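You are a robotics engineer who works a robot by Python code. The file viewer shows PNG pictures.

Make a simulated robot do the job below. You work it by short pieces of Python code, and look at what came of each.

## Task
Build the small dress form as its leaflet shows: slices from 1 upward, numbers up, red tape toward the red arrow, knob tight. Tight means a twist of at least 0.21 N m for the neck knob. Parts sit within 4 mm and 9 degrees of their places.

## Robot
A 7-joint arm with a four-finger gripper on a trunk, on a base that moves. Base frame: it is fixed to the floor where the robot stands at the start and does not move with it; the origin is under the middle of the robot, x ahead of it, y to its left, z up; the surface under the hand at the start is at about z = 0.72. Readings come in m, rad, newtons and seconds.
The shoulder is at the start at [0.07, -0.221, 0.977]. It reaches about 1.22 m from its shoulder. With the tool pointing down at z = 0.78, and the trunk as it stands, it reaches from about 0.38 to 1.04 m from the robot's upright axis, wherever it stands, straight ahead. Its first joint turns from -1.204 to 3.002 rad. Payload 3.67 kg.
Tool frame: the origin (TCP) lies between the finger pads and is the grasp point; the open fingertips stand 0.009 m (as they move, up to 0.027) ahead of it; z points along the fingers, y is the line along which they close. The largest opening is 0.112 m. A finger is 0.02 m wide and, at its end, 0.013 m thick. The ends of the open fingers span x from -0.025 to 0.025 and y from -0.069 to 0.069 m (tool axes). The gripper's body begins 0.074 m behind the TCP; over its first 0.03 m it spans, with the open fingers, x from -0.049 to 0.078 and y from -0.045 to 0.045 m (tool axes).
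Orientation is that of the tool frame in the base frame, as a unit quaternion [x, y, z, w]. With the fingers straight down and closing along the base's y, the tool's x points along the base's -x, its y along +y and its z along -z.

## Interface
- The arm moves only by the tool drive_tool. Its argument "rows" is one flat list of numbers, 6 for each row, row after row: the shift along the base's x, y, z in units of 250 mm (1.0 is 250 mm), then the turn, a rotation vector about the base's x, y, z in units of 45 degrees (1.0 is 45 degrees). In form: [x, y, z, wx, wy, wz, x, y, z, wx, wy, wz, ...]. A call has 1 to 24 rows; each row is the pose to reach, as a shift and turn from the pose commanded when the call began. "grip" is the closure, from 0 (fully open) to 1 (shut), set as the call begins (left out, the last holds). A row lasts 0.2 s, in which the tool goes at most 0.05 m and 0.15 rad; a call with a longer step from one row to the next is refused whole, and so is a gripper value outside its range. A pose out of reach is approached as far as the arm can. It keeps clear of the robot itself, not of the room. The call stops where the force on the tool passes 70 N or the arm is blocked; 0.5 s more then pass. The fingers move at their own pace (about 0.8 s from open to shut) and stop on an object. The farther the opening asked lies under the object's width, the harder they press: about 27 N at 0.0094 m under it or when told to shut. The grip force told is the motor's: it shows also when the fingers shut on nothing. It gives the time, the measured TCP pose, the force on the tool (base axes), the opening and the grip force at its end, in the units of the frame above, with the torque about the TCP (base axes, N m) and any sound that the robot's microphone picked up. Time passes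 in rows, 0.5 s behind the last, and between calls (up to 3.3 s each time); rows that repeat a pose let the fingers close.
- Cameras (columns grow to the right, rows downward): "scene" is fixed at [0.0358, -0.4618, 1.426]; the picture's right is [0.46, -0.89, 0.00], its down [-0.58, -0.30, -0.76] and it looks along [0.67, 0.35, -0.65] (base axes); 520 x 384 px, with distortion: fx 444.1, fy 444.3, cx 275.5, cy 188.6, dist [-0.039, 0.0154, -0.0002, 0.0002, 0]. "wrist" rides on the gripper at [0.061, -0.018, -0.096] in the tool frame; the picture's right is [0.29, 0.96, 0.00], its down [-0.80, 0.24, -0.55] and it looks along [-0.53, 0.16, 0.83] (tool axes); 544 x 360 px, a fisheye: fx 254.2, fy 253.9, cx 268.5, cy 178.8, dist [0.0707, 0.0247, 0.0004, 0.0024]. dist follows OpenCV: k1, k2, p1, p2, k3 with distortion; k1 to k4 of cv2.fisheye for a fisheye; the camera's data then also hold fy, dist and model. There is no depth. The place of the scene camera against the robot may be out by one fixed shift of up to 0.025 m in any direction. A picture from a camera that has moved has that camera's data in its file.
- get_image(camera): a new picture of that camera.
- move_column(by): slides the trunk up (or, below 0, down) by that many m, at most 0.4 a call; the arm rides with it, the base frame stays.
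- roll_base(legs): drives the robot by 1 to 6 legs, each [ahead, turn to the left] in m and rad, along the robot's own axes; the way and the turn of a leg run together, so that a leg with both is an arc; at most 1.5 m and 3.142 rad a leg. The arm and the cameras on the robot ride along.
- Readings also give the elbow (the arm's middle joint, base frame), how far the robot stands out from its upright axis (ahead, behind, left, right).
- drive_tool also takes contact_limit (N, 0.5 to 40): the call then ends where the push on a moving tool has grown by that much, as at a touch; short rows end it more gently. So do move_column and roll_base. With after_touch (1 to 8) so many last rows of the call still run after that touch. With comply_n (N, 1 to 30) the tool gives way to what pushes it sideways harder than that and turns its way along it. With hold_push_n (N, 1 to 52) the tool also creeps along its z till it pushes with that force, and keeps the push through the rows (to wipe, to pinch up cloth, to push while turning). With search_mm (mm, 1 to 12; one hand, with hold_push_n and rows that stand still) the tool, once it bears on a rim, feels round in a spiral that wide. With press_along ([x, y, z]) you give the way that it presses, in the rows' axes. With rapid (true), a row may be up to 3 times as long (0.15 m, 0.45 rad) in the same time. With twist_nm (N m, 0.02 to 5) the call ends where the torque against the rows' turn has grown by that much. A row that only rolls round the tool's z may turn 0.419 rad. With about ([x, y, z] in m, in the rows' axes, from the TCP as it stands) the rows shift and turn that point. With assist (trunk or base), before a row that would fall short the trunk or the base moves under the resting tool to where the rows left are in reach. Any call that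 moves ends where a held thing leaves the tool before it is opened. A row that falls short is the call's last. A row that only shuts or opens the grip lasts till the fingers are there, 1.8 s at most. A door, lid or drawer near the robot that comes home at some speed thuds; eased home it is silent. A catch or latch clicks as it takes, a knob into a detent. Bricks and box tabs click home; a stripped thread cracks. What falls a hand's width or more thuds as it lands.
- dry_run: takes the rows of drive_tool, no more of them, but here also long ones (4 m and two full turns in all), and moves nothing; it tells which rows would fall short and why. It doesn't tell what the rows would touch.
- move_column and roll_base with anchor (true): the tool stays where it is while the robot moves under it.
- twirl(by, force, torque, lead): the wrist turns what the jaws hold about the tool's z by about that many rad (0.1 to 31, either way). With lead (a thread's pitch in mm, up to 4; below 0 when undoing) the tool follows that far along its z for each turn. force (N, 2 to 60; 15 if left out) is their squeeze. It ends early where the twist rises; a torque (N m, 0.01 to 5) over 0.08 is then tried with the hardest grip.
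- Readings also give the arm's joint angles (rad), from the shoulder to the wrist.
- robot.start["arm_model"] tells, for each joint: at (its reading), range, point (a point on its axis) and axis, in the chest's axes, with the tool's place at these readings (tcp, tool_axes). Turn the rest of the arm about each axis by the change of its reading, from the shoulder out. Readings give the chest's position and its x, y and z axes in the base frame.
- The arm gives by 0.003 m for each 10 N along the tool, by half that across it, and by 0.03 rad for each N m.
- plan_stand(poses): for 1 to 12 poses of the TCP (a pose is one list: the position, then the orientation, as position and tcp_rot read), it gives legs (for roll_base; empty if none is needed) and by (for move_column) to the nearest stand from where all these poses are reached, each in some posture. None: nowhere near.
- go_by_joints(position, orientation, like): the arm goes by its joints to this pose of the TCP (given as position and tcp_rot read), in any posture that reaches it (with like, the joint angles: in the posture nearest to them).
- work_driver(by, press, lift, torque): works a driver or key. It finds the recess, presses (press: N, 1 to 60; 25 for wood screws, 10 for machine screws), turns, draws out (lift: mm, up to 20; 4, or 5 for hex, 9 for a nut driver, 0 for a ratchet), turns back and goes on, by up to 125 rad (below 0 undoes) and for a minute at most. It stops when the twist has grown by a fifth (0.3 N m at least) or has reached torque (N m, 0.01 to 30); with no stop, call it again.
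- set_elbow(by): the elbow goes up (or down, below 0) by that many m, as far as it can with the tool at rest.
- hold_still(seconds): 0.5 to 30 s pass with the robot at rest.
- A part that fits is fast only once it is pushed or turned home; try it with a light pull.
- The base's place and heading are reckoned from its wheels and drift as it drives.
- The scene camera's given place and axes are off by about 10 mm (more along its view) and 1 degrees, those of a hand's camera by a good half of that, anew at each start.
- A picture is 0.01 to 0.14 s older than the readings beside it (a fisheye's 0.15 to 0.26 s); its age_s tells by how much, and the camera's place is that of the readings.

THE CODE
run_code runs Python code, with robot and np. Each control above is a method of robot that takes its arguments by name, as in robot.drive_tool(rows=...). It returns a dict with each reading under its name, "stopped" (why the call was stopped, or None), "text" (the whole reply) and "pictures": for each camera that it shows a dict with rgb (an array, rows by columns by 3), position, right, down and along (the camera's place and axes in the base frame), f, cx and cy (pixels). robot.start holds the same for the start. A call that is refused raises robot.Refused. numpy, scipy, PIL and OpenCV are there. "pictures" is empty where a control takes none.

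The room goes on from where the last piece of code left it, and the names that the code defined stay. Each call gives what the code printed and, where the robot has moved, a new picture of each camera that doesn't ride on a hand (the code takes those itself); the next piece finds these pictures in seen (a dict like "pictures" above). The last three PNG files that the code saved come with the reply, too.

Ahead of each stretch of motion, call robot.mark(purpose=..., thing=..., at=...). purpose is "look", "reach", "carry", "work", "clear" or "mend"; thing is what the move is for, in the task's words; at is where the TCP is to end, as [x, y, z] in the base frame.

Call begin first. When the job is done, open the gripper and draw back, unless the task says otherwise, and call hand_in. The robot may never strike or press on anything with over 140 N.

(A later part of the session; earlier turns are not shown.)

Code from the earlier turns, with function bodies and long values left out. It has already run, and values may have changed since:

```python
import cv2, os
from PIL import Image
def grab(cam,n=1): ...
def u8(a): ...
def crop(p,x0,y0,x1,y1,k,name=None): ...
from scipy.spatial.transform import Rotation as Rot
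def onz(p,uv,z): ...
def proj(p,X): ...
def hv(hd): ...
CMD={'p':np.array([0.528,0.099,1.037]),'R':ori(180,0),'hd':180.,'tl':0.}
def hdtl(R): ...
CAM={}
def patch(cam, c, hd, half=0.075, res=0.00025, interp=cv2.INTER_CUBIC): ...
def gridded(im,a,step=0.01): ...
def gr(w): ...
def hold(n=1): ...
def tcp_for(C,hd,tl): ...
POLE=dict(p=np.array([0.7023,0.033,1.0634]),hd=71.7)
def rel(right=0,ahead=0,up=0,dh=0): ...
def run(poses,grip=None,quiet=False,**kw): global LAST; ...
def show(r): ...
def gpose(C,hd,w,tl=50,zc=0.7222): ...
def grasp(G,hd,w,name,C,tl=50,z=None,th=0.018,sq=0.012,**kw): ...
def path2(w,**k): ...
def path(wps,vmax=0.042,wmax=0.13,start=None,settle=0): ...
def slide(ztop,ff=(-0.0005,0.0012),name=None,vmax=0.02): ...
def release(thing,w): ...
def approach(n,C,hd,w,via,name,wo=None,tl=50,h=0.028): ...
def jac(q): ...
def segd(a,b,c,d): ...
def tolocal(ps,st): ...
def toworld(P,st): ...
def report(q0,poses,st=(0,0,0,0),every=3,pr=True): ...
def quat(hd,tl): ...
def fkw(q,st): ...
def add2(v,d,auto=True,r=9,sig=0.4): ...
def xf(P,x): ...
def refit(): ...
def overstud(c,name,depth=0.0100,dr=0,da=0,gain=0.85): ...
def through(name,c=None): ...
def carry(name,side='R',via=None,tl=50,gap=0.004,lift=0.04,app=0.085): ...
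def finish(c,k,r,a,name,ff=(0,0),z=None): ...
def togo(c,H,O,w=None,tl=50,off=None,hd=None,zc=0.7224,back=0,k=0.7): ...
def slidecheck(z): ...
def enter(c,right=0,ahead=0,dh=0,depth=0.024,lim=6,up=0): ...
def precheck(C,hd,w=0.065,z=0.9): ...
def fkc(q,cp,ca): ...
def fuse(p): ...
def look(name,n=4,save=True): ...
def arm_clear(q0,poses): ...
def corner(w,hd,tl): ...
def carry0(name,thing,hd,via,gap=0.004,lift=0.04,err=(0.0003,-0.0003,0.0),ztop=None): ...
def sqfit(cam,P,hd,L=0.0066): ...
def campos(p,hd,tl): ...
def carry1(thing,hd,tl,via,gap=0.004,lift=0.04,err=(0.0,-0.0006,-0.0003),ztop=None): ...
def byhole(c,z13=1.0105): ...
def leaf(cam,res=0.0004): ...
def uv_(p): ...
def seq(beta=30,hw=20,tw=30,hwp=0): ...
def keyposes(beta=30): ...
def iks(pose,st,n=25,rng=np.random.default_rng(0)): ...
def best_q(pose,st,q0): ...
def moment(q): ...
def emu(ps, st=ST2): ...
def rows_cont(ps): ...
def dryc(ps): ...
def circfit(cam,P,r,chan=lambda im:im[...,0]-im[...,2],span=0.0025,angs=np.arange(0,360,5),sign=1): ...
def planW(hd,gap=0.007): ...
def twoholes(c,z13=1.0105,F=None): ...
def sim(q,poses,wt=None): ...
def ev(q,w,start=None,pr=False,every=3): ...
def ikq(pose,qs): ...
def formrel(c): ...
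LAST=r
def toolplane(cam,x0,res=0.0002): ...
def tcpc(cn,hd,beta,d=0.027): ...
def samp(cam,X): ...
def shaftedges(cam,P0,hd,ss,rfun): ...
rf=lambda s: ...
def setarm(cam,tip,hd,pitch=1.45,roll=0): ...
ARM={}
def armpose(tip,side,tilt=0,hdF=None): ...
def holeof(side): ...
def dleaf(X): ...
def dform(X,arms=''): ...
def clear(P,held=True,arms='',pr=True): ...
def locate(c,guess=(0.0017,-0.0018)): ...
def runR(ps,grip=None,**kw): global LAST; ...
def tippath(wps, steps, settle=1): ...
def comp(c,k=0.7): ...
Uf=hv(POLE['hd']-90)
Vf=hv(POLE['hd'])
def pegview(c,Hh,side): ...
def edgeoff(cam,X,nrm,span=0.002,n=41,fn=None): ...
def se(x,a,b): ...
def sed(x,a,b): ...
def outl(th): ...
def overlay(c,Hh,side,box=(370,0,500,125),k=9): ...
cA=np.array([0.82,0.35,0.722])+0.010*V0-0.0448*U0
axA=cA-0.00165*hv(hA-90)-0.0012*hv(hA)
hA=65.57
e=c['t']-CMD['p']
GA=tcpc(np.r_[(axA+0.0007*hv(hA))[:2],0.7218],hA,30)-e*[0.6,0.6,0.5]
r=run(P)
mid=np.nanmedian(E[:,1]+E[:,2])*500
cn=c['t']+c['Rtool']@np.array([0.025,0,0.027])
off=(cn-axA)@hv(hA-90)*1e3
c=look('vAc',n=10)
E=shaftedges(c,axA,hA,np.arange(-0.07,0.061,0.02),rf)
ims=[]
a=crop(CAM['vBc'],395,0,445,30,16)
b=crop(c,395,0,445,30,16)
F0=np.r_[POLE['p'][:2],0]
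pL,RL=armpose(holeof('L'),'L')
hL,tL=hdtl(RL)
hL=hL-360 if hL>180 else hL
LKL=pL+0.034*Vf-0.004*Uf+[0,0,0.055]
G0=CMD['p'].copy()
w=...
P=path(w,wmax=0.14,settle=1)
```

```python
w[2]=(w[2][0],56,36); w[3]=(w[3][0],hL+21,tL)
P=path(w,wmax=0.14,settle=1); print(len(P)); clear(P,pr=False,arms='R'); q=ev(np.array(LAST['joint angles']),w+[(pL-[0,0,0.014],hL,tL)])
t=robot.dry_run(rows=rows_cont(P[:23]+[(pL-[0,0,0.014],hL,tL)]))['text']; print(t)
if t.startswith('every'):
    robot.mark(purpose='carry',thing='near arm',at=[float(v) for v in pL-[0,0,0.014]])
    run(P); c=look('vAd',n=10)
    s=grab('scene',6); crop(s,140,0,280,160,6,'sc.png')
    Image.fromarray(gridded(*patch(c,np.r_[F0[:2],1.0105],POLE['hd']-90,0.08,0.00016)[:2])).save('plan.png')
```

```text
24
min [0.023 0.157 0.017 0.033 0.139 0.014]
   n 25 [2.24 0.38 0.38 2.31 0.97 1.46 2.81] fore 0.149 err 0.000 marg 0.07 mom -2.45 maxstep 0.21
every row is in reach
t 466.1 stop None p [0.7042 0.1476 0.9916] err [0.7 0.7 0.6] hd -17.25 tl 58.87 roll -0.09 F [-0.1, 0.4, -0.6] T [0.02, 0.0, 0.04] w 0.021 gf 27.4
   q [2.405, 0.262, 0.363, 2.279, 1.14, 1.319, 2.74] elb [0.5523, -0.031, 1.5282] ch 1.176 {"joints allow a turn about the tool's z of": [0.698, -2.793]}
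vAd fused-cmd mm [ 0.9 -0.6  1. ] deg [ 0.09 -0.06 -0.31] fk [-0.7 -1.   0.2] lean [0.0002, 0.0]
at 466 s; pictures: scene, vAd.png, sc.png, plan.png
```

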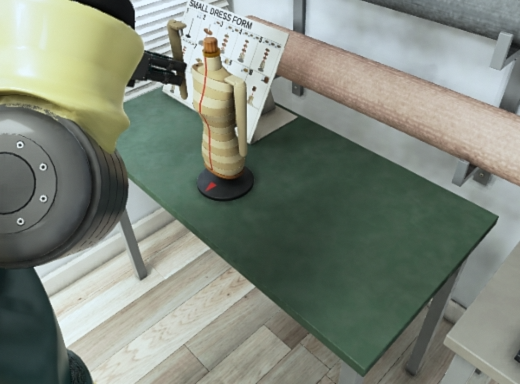

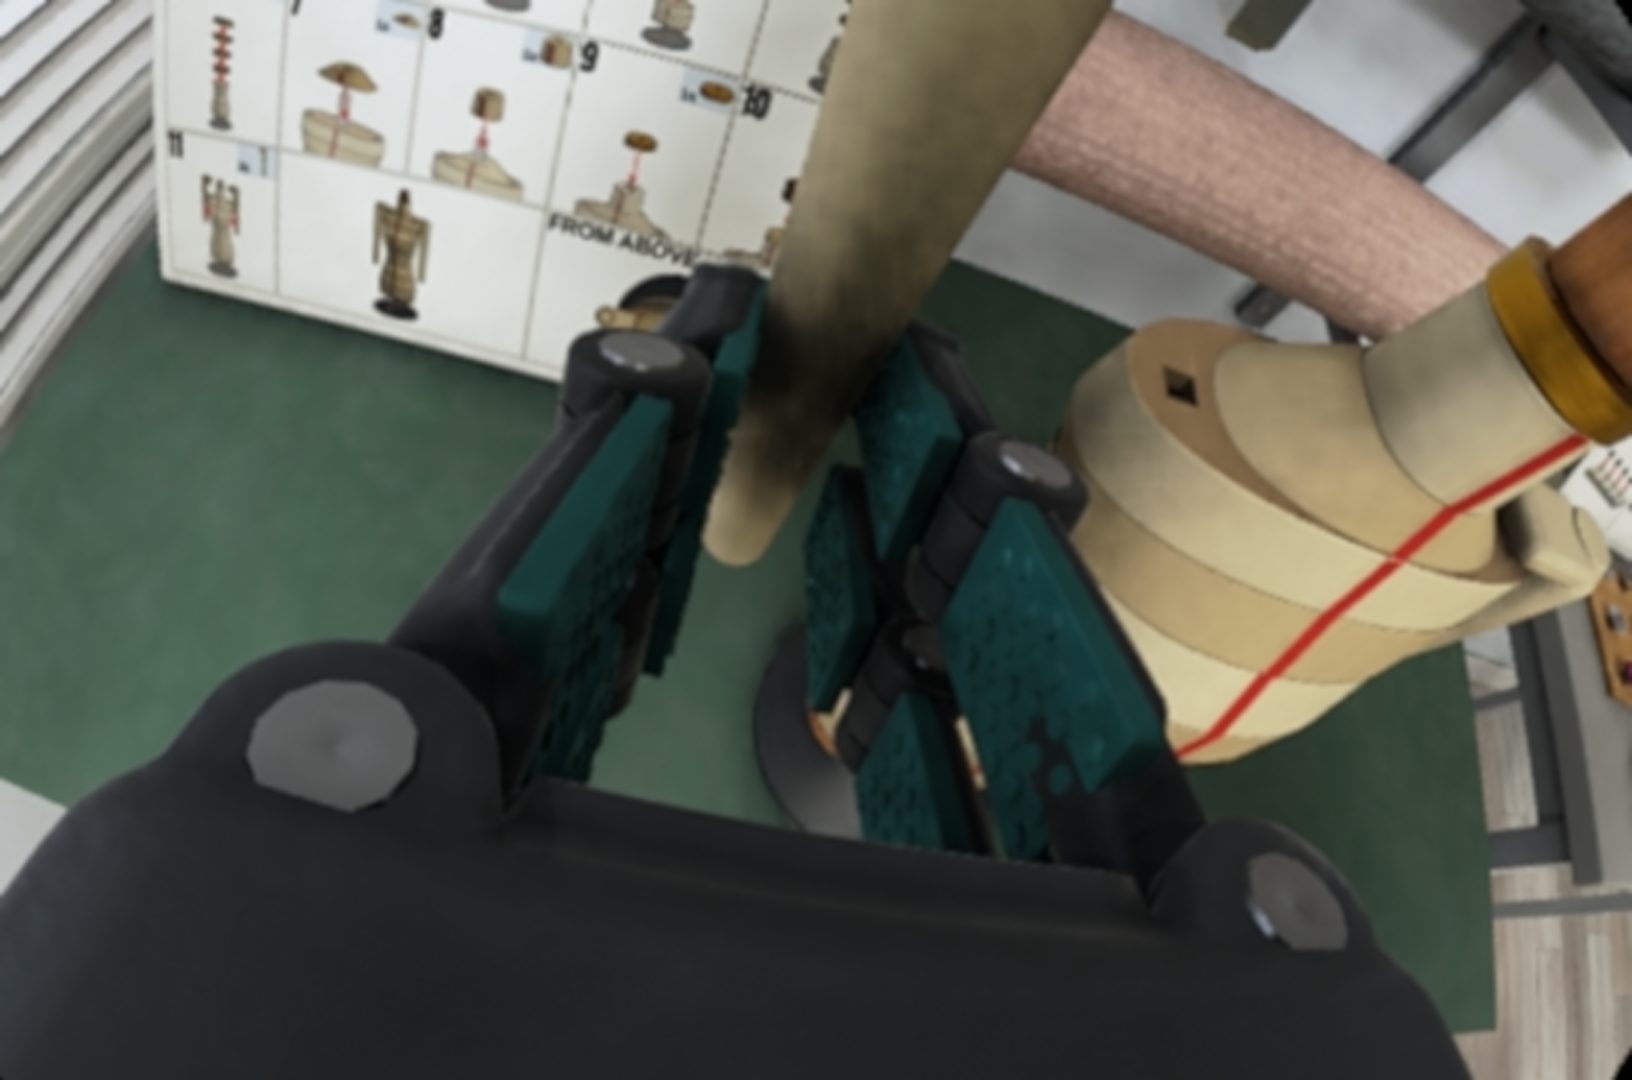

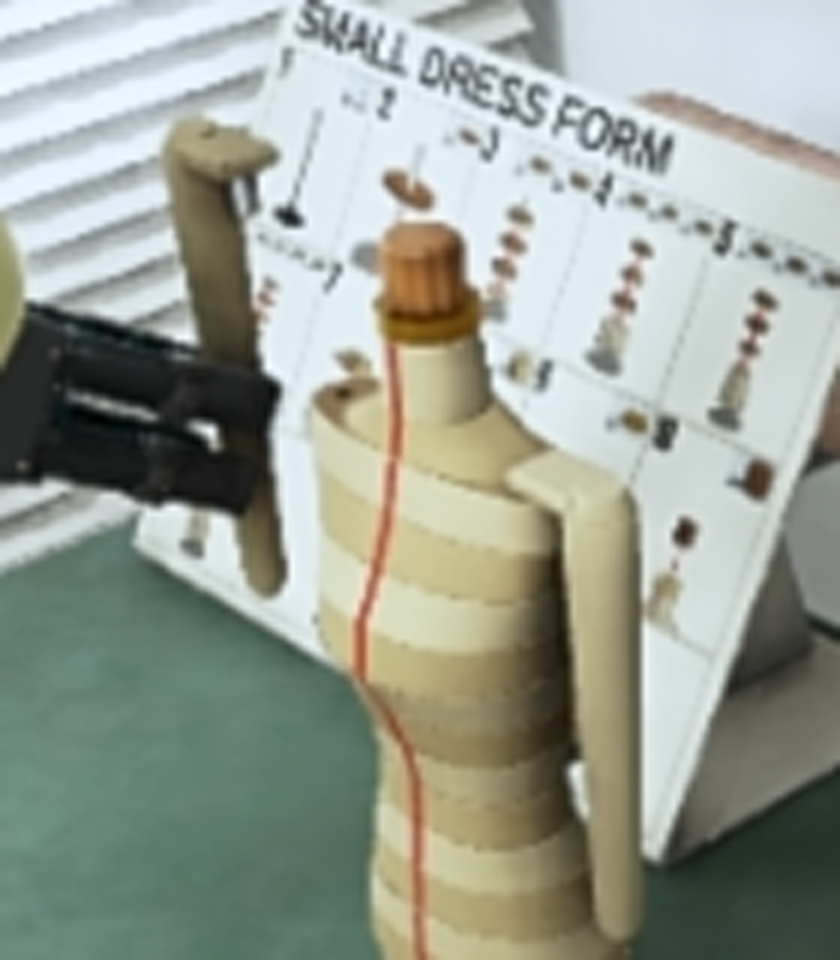

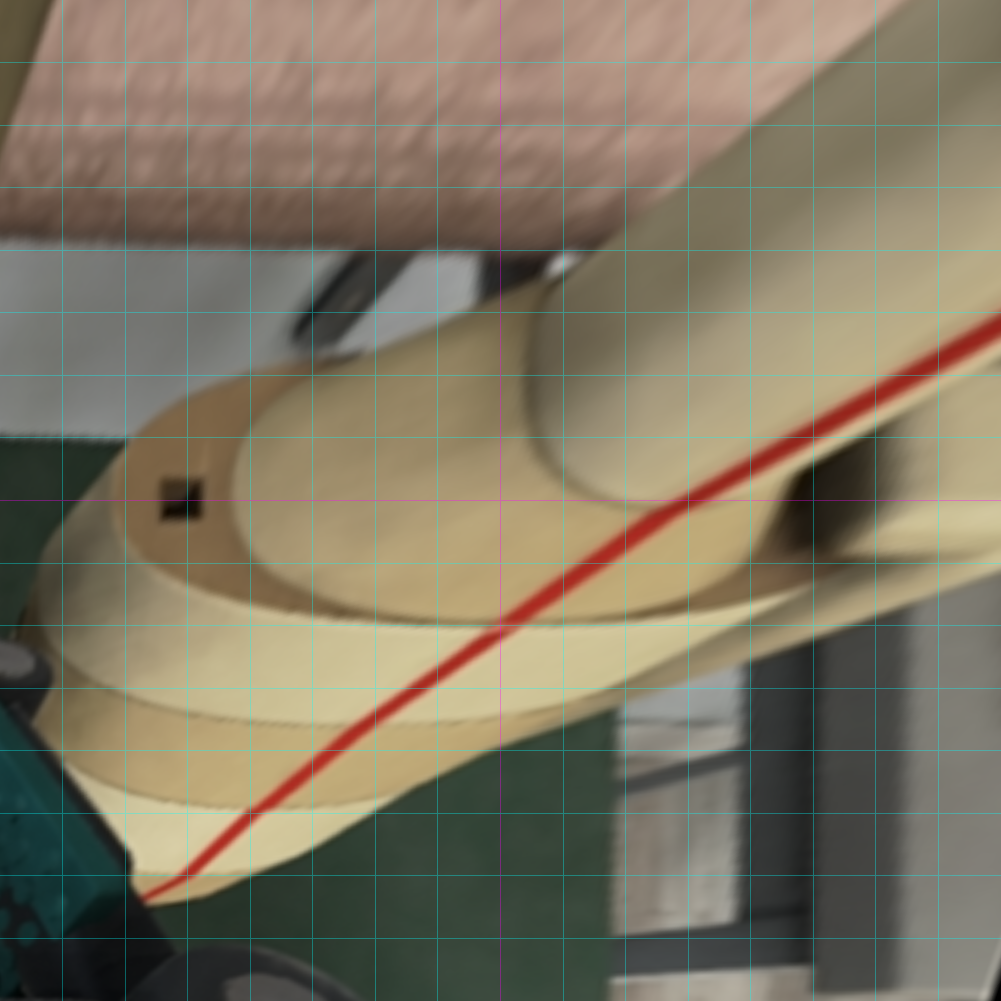

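```python
HL=F0+0.05125*Vf-0.00015*Uf+[0,0,1.0107]; POLE['hd']=73.5; dt,dR=comp(c); print(dt)
R1=dR@armpose(HL,'L',1.3)[1]; out=Vf
P=tippath([(HL+dt+0.022*out+[0,0,0.025],R1),(HL+dt+0.007*out+[0,0,0.011],R1),(HL+dt+0.0002*out+[0,0,0.008],R1),(HL+dt+[0,0,0.003],R1)],[0.014,0.010,0.005,0.0025])
print(len(P)); r=runR(P,contact_limit=3); c=look('vAe',n=12)
Hs=pegview(c,HL,'L'); s=grab('scene',6); crop(s,160,20,260,120,8,'sc.png')
ims=[]
for z in (1.0107,1.0097):
    Hh=onz(c,proj(c,Hs),z)[0]; tip=c['t']+c['Rtool']@ARM['tip']; print(z,Hh,'rel tip inward %.2f ahead %.2f up %.2f'%((Hh-tip)@-Vf*1e3,(Hh-tip)@Uf*1e3,(Hh-tip)[2]*1e3)); ims.append(overlay(c,Hh,'L',k=7))
Image.fromarray(np.hstack(ims)).save('ov.png')
```

```text
[-0.0004  0.0006 -0.0007]
9
t 469.5 stop None p [0.6989 0.1145 0.9403] err [ 1.8 -0.6  1.2] hd -16.55 tl 58.87 roll -1.56 F [-0.3, 0.2, -0.9] T [0.01, 0.01, -0.01] w 0.021 gf 27.0
   q [2.316, 0.286, 0.311, 2.325, 1.004, 1.347, 2.876] elb [0.5824, -0.026, 1.4916] ch 1.176 {"joints allow a turn about the tool's z of": [0.698, -2.269]}
vAe fused-cmd mm [ 1.3 -1.8  0.7] deg [-0.1   0.01 -0.12] fk [ 0.8 -1.3  1.4] lean [0.0003, -0.0001]
tip [0.7169 0.0779 1.0138] tip rel hole: inward 0.86 ahead 1.12 up 3.08 lean in/ahead deg [1.13 0.01]
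seen hole (array([0.7169, 0.0794, 1.0107]), np.float64(70.87248341203393), np.float64(6.817741940165751), np.float64(7.2227991107661795)) rel tip: inward -1.40 ahead -0.39
1.0107 [0.7169 0.0794 1.0107] rel tip inward -1.40 ahead -0.40 up -3.08
1.0097 [0.7192 0.0773 1.0097] rel tip inward -0.10 ahead 2.36 up -4.08
at 470 s; pictures: scene, peg.png, sc.png, ov.png
```

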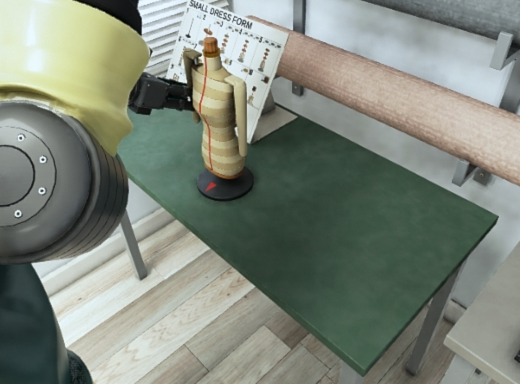

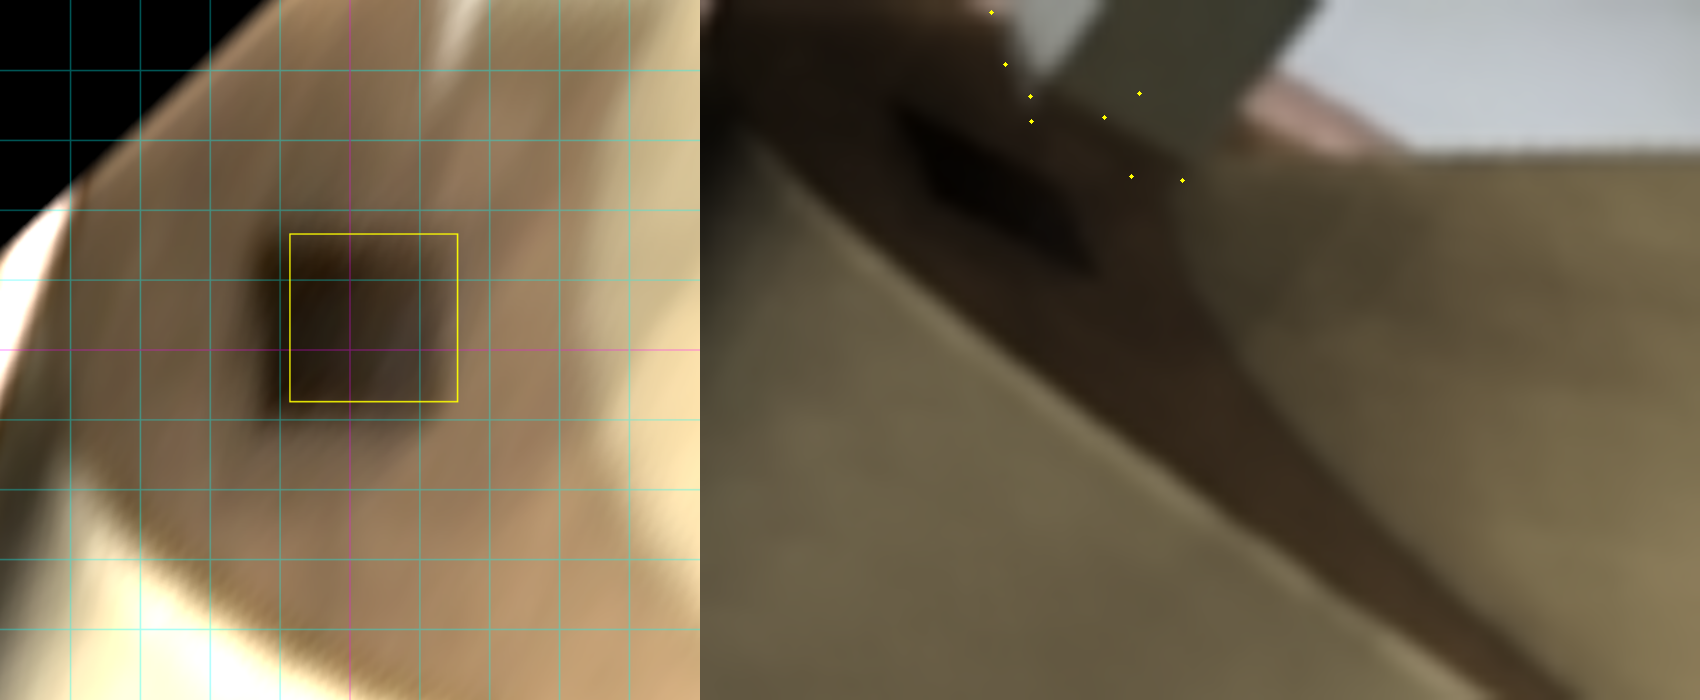

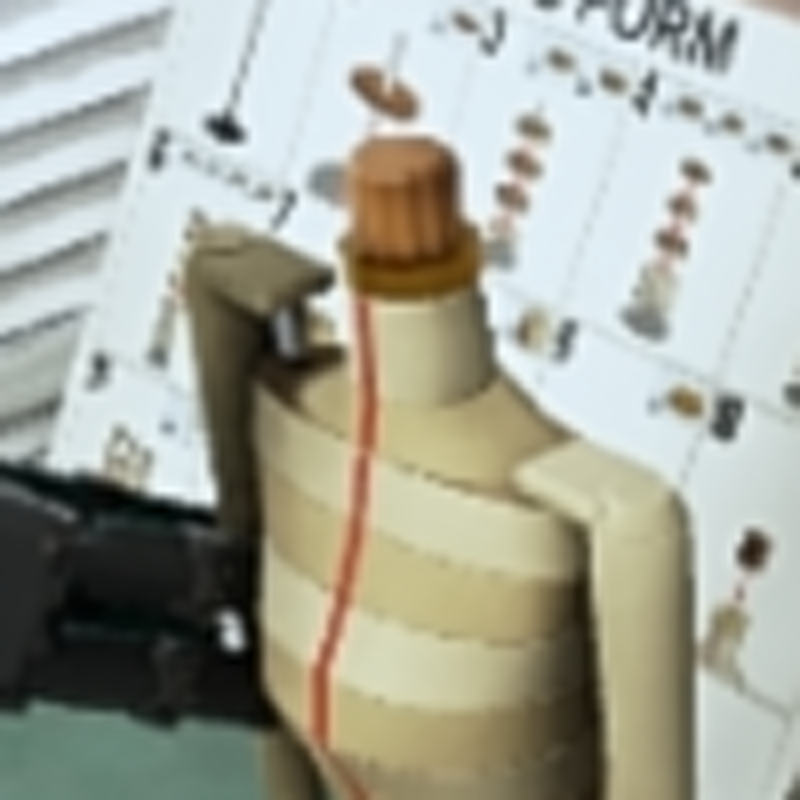

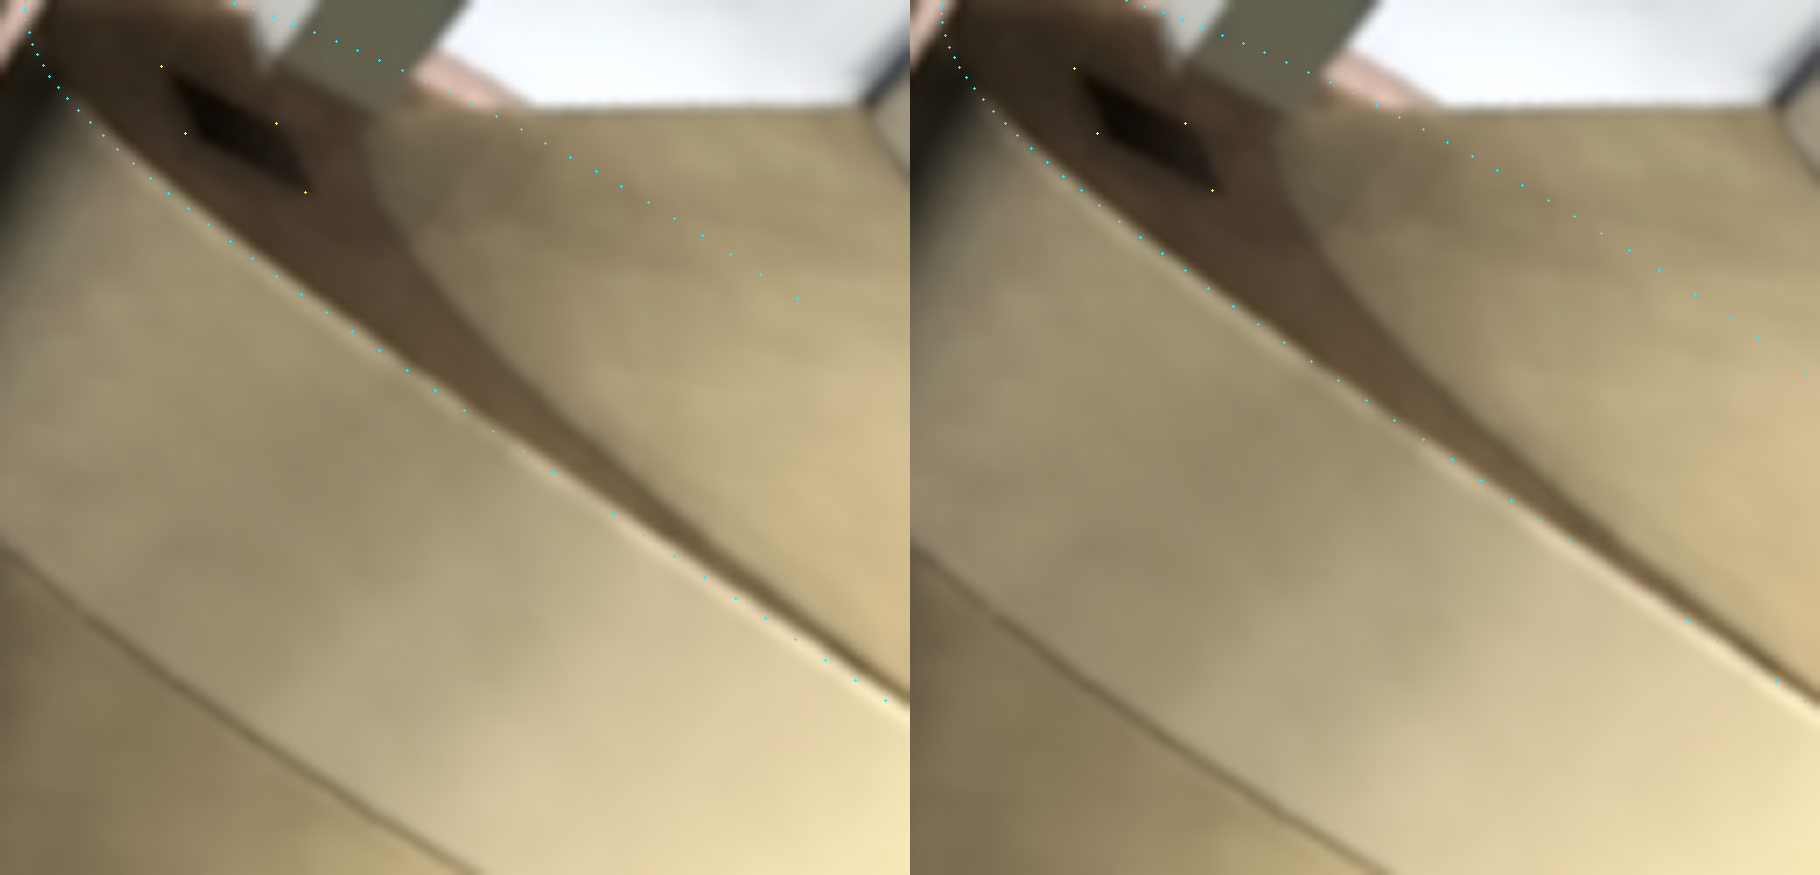

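```python
import inspect
c=look('vAf'); X=pegview(c,HL,'L')
t0=CMD['p']+CMD['R']@ARM['tip']; print('cmd tip',t0)
print('R1 vs CMD',np.degrees(Rot.from_matrix(R1@CMD['R'].T).as_rotvec()))
Rm=dR@armpose(HL,'L',0.7)[1]; print('Rm vs CMD',np.degrees(Rot.from_matrix(Rm@CMD['R'].T).as_rotvec()))
```

```text
vAf fused-cmd mm [ 1.3 -1.8  0.7] deg [-0.1   0.01 -0.12] fk [ 0.8 -1.3  1.4] lean [0.0003, -0.0001]
tip [0.7169 0.0779 1.0138] tip rel hole: inward 0.86 ahead 1.13 up 3.09 lean in/ahead deg [1.13 0.01]
seen hole (array([0.7169, 0.0793, 1.0107]), np.float64(70.72311848367231), np.float64(6.850486800860716), np.float64(7.203399325184113)) rel tip: inward -1.36 ahead -0.35
cmd tip [0.7156 0.0797 1.013 ]
R1 vs CMD [-0. -0. -0.]
Rm vs CMD [-0.5759  0.1682  0.0002]
at 470 s; pictures: vAf.png, peg.png
```

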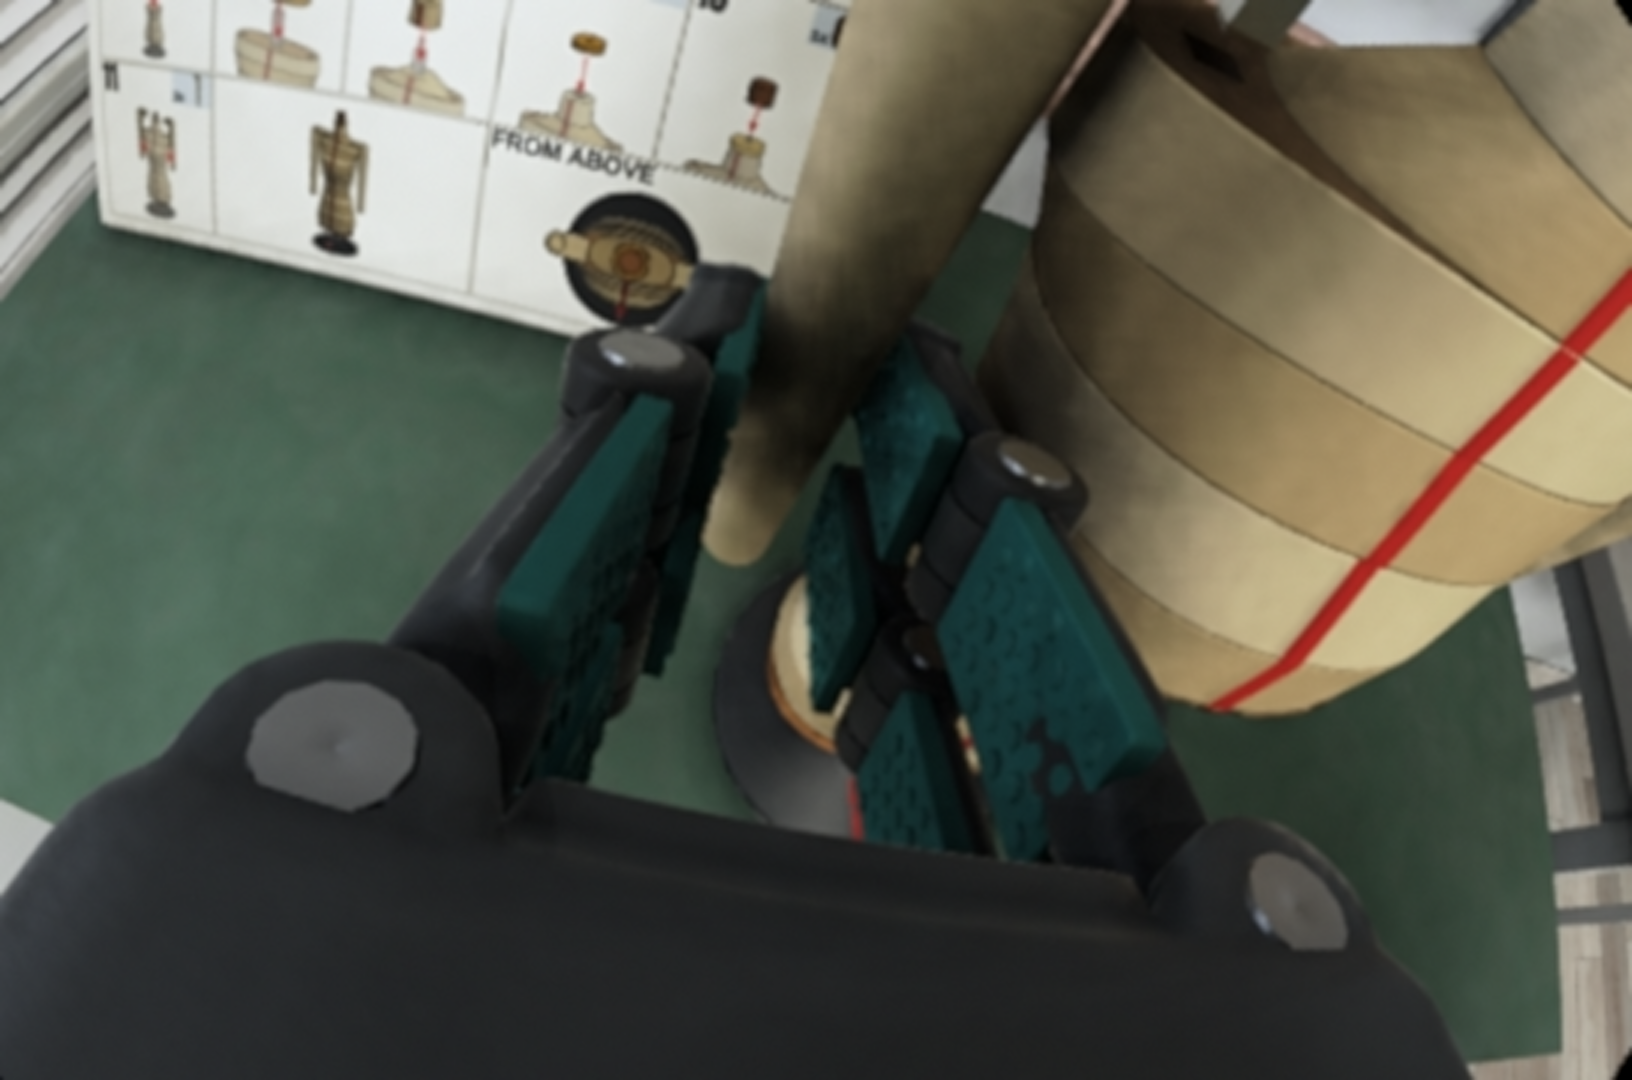

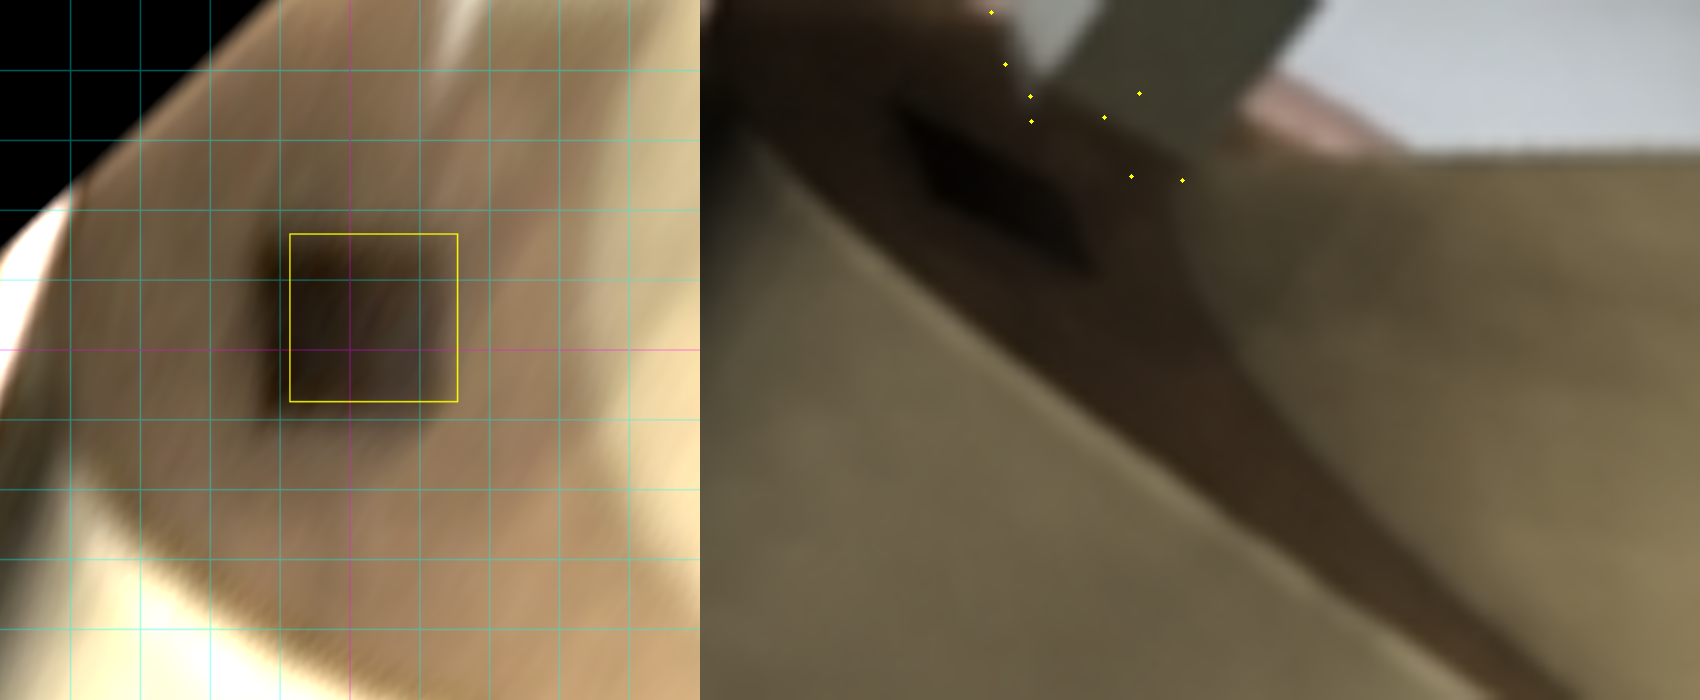

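```python
robot.mark(purpose='carry',thing='second arm',at=[float(v) for v in armpose(HL-[0,0,0.007],'L',0.7)[0]])
t0=CMD['p']+CMD['R']@ARM['tip']; d=0.0007*Vf
r=runR(tippath([(t0+d+[0,0,-0.001],R1),(t0+d+[0,0,-0.010],Rm)],[0.001,0.0016]),contact_limit=3)
c=look('vAg'); X=pegview(c,HL,'L')
```

```text
t 471.4 stop stopped in row 7: the force on the tool changed by as much as was asked; the commanded pose now lies on the row's line, as far along as the tool got p [0.6985 0.114  0.9344] err [ 1.3 -1.4  0.1] hd -16.67 tl 58.80 roll -1.35 F [0.2, -2.6, 0.4] T [0.09, -0.04, -0.02] w 0.021 gf 26.8
   q [2.306, 0.283, 0.312, 2.318, 1.005, 1.351, 2.878] elb [0.5887, -0.0213, 1.4898] ch 1.1759 {"joints allow a turn about the tool's z of": [0.698, -2.269]}
vAg fused-cmd mm [ 1.3 -1.1  0.5] deg [ 0.04 -0.05 -0.25] fk [-0.7 -1.  -0.5] lean [0.0003, -0.0003]
tip [0.7169 0.0791 1.0089] tip rel hole: inward -0.28 ahead 0.78 up -1.84 lean in/ahead deg [ 0.98 -0.02]
seen hole (array([0.7221, 0.0865, 1.0107]), np.float64(28.209162352795133), np.float64(8.638643435176597), np.float64(18.81470440898786)) rel tip: inward -8.59 ahead 2.95
at 471 s; pictures: scene, vAg.png, peg.png
```

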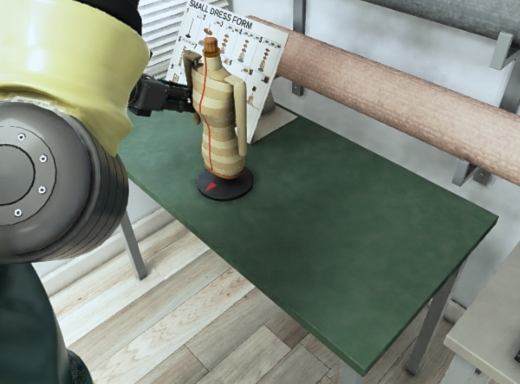

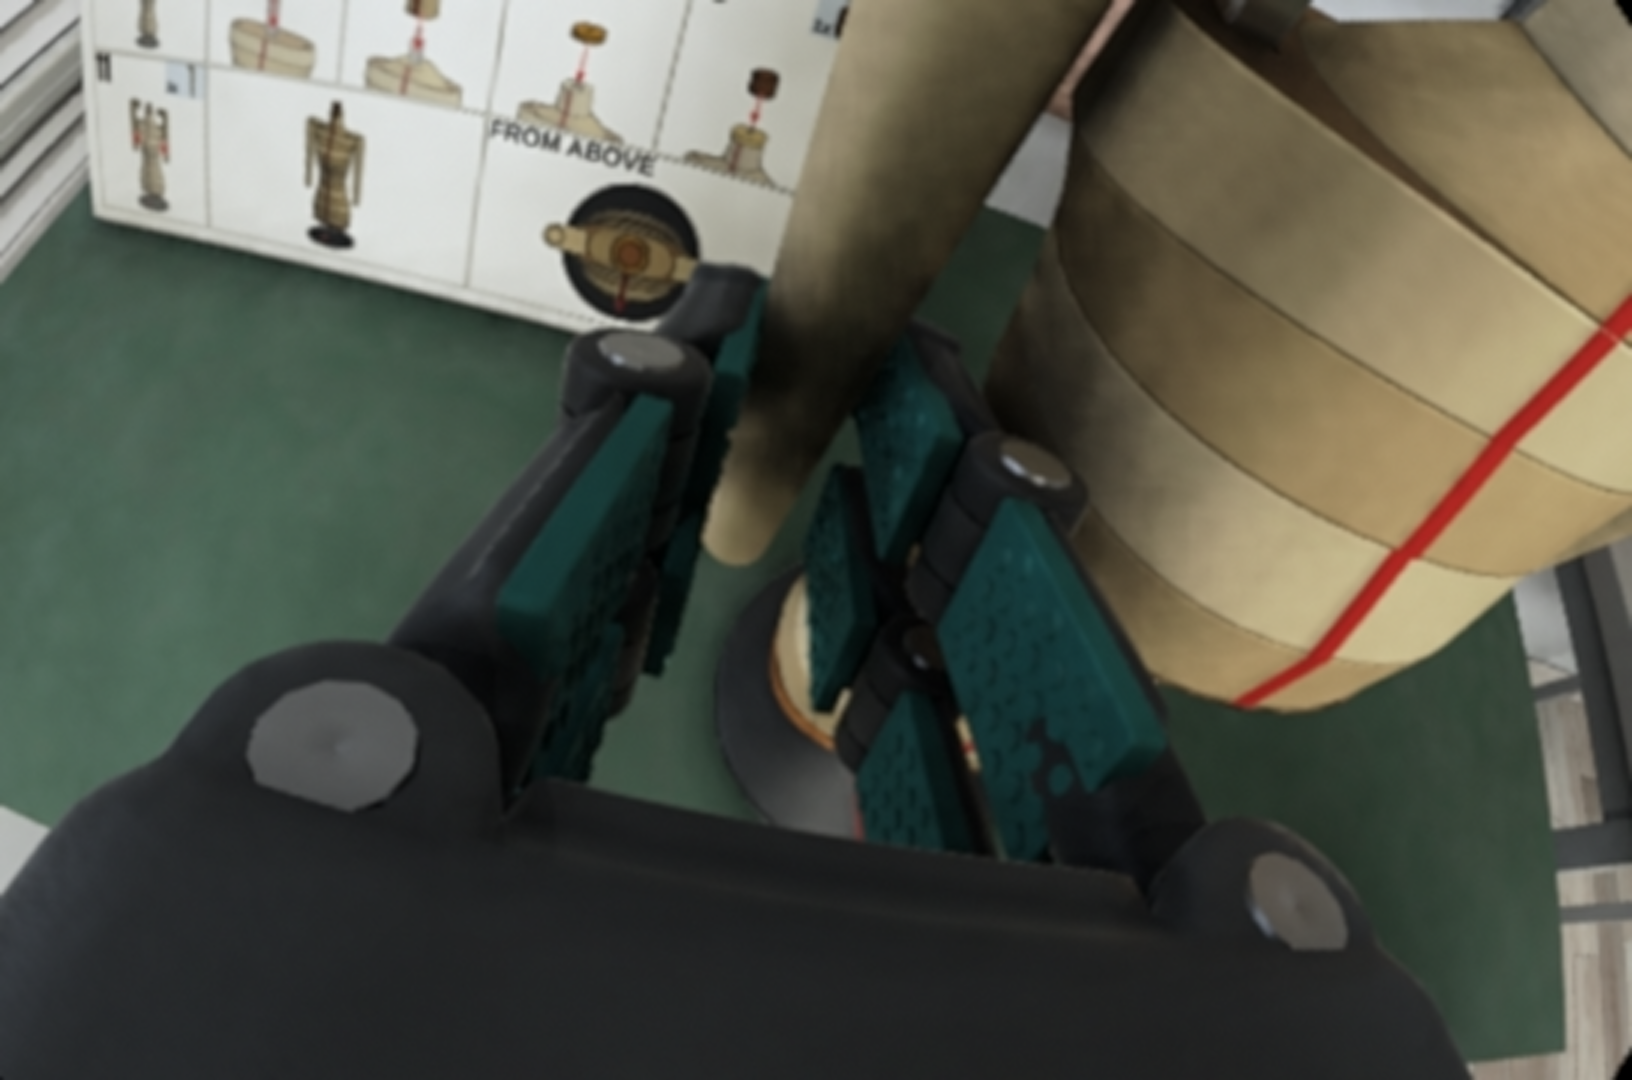

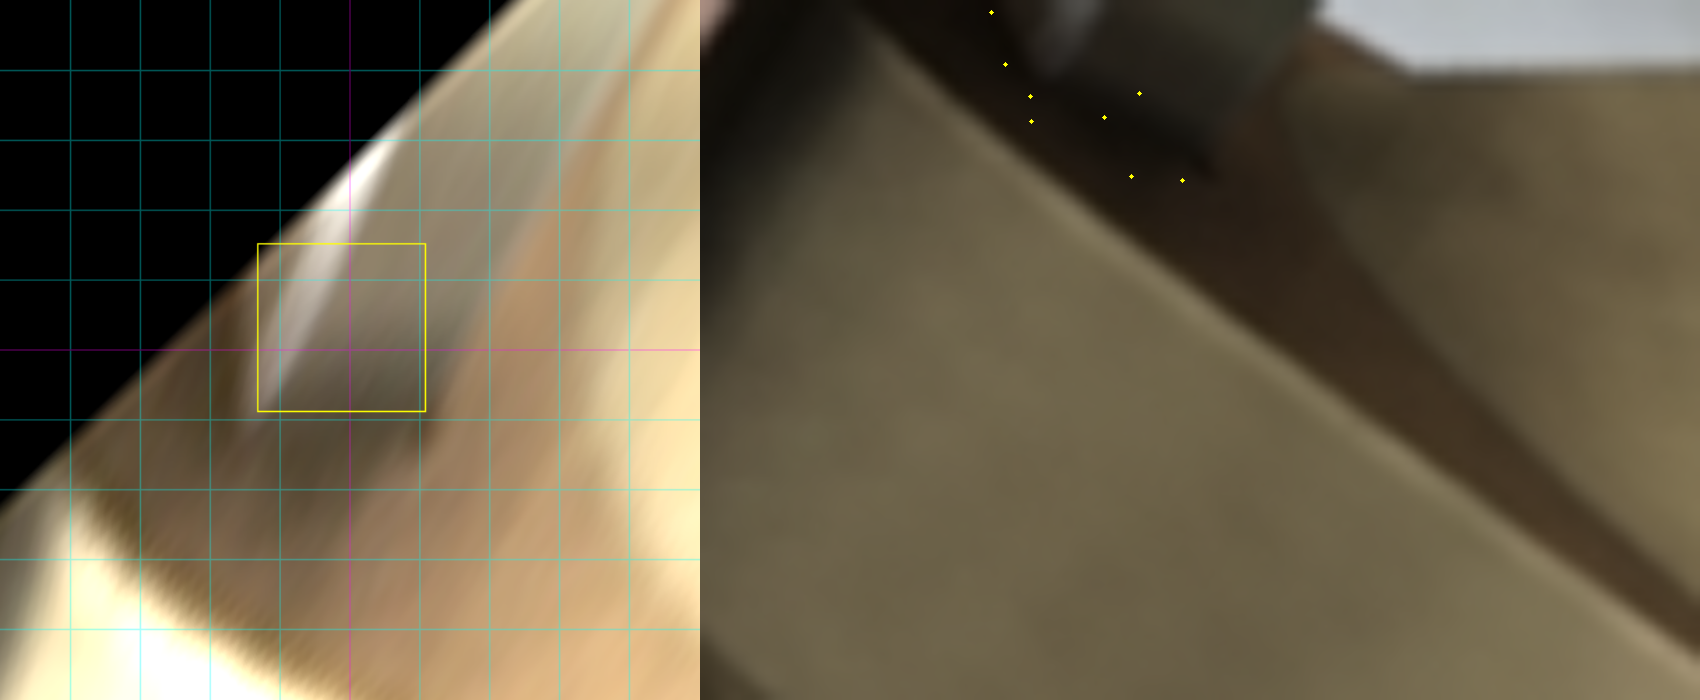

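```python
rs=[robot.get_image(camera='wrist') for _ in range(6)]
print([k for k in rs[0]])
try:
    print(np.mean([r['force'] for r in rs],0), np.std([r['force'] for r in rs],0), np.mean([r['torque'] for r in rs],0))
except Exception as e: print(e)
im=np.mean([r['pictures']['wrist']['rgb'].astype(float) for r in rs],0)[0:50,385:465]
im=255*np.clip(im/110,0,1)**0.6
Image.fromarray(cv2.resize(im.astype(np.uint8),None,fx=16,fy=16,interpolation=cv2.INTER_CUBIC)).save('z.png')
```

```text
['stopped', 'text', 'taken', 'pictures']
'force'
at 471 s; pictures: z.png
```

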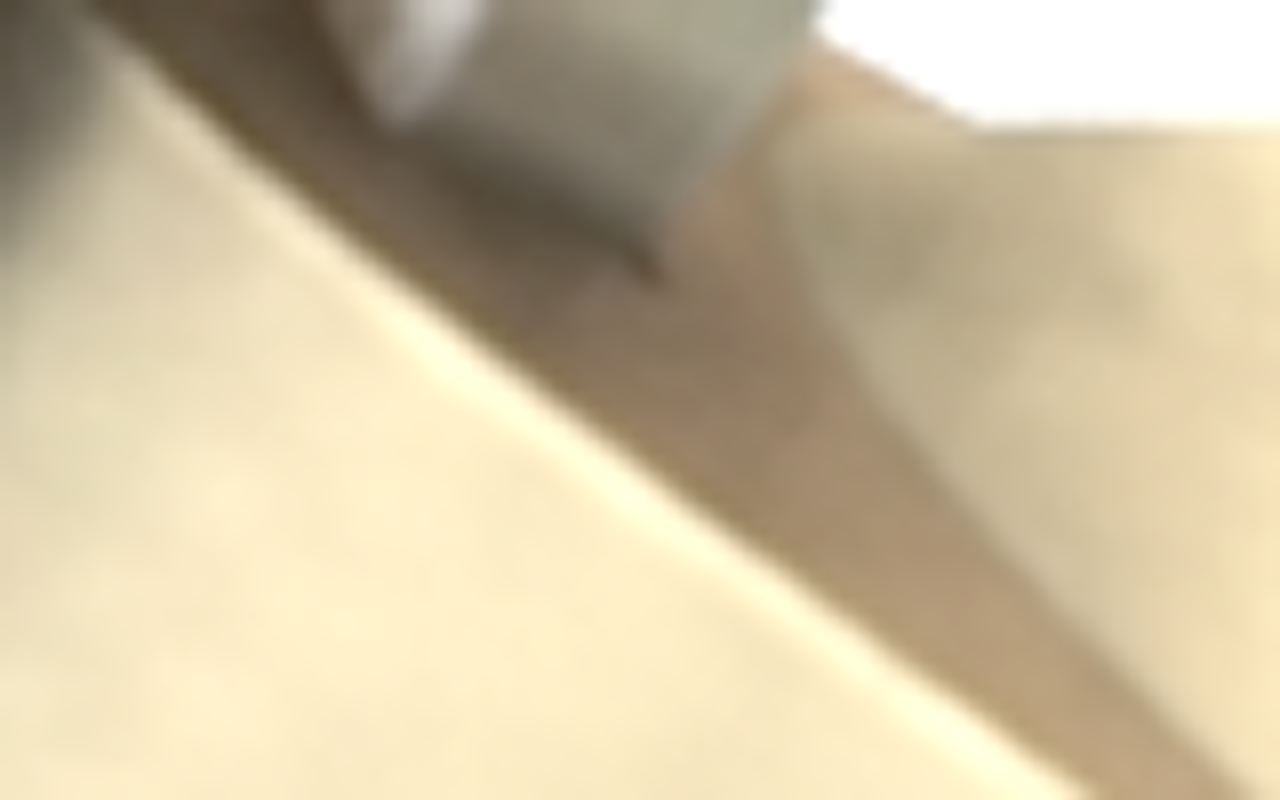

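```python
R0=dR@armpose(HL,'L',0)[1]
robot.mark(purpose='work',thing='second arm',at=[float(v) for v in armpose(HL-[0,0,0.014],'L',0)[0]])
t0=CMD['p']+CMD['R']@ARM['tip']; d=-0.0007*Vf
Rm2=dR@armpose(HL,'L',0.4)[1]
r=runR(tippath([(t0+d+[0,0,-0.001],CMD['R']),(t0+d+[0,0,-0.008],Rm2)],[0.001,0.0016],settle=2),contact_limit=4)
c=look('vAh',save=False); tip=c['t']+c['Rtool']@ARM['tip']; print('tip rel hole V,U,z',(tip-HL)@Vf*1e3,(tip-HL)@Uf*1e3,(tip-HL)[2]*1e3); print(r['text'])
Image.fromarray(u8(crop(c,272,0,544,200,5))).save('z.png')
```

```text
t 472.3 stop stopped in row 2: the force on the tool changed by as much as was asked; the commanded pose now lies on the row's line, as far along as the tool got p [0.6981 0.114  0.9342] err [ 1.  -0.9  0.5] hd -16.56 tl 58.90 roll -1.31 F [0.5, -2.8, 2.1] T [0.07, 0.04, -0.03] w 0.021 gf 26.9
   q [2.306, 0.283, 0.312, 2.318, 1.005, 1.351, 2.878] elb [0.5887, -0.0213, 1.4898] ch 1.1774 {"joints allow a turn about the tool's z of": [0.698, -2.269]}
vAh fused-cmd mm [ 0.7 -0.5  1.5] deg [-0.   -0.07 -0.2 ] fk [ 0.5 -1.3 -2.2] lean [0.0003, -0.0004]
tip rel hole V,U,z 0.15979396923912467 0.015704564507885255 -1.465975204033576
time_s: 472.3
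position: [0.6981, 0.114, 0.9342]
tcp_rot: [0.861, -0.131, 0.488, 0.061]
force: [0.5, -2.8, 2.1]
torque: [0.07, 0.04, -0.03]
width: 0.021
gripper_force: 26.9
joint angles: [2.306, 0.283, 0.312, 2.318, 1.005, 1.351, 2.878]
elbow: [0.5887, -0.0213, 1.4898]
joints allow a turn about the tool's z of: [0.698, -2.269]
trunk travel left (down, up): [-0.624, 0.216]
robot x, y, heading: [0.0013, 0.0012, 0.618]
stands out: [0.676, 0.28, 0.3, 0.438]
chest position: [-0.0002, -0.0003, 1.1774]
chest axes: [[0.8161, 0.578, 0.0], [-0.578, 0.8161, 0.0005], [0.0003, -0.0004, 1.0]]
stopped in row 2: the force on the tool changed by as much as was asked; the commanded pose now lies on the row's line, as far along as the tool got
at 472 s; pictures: scene, z.png
```

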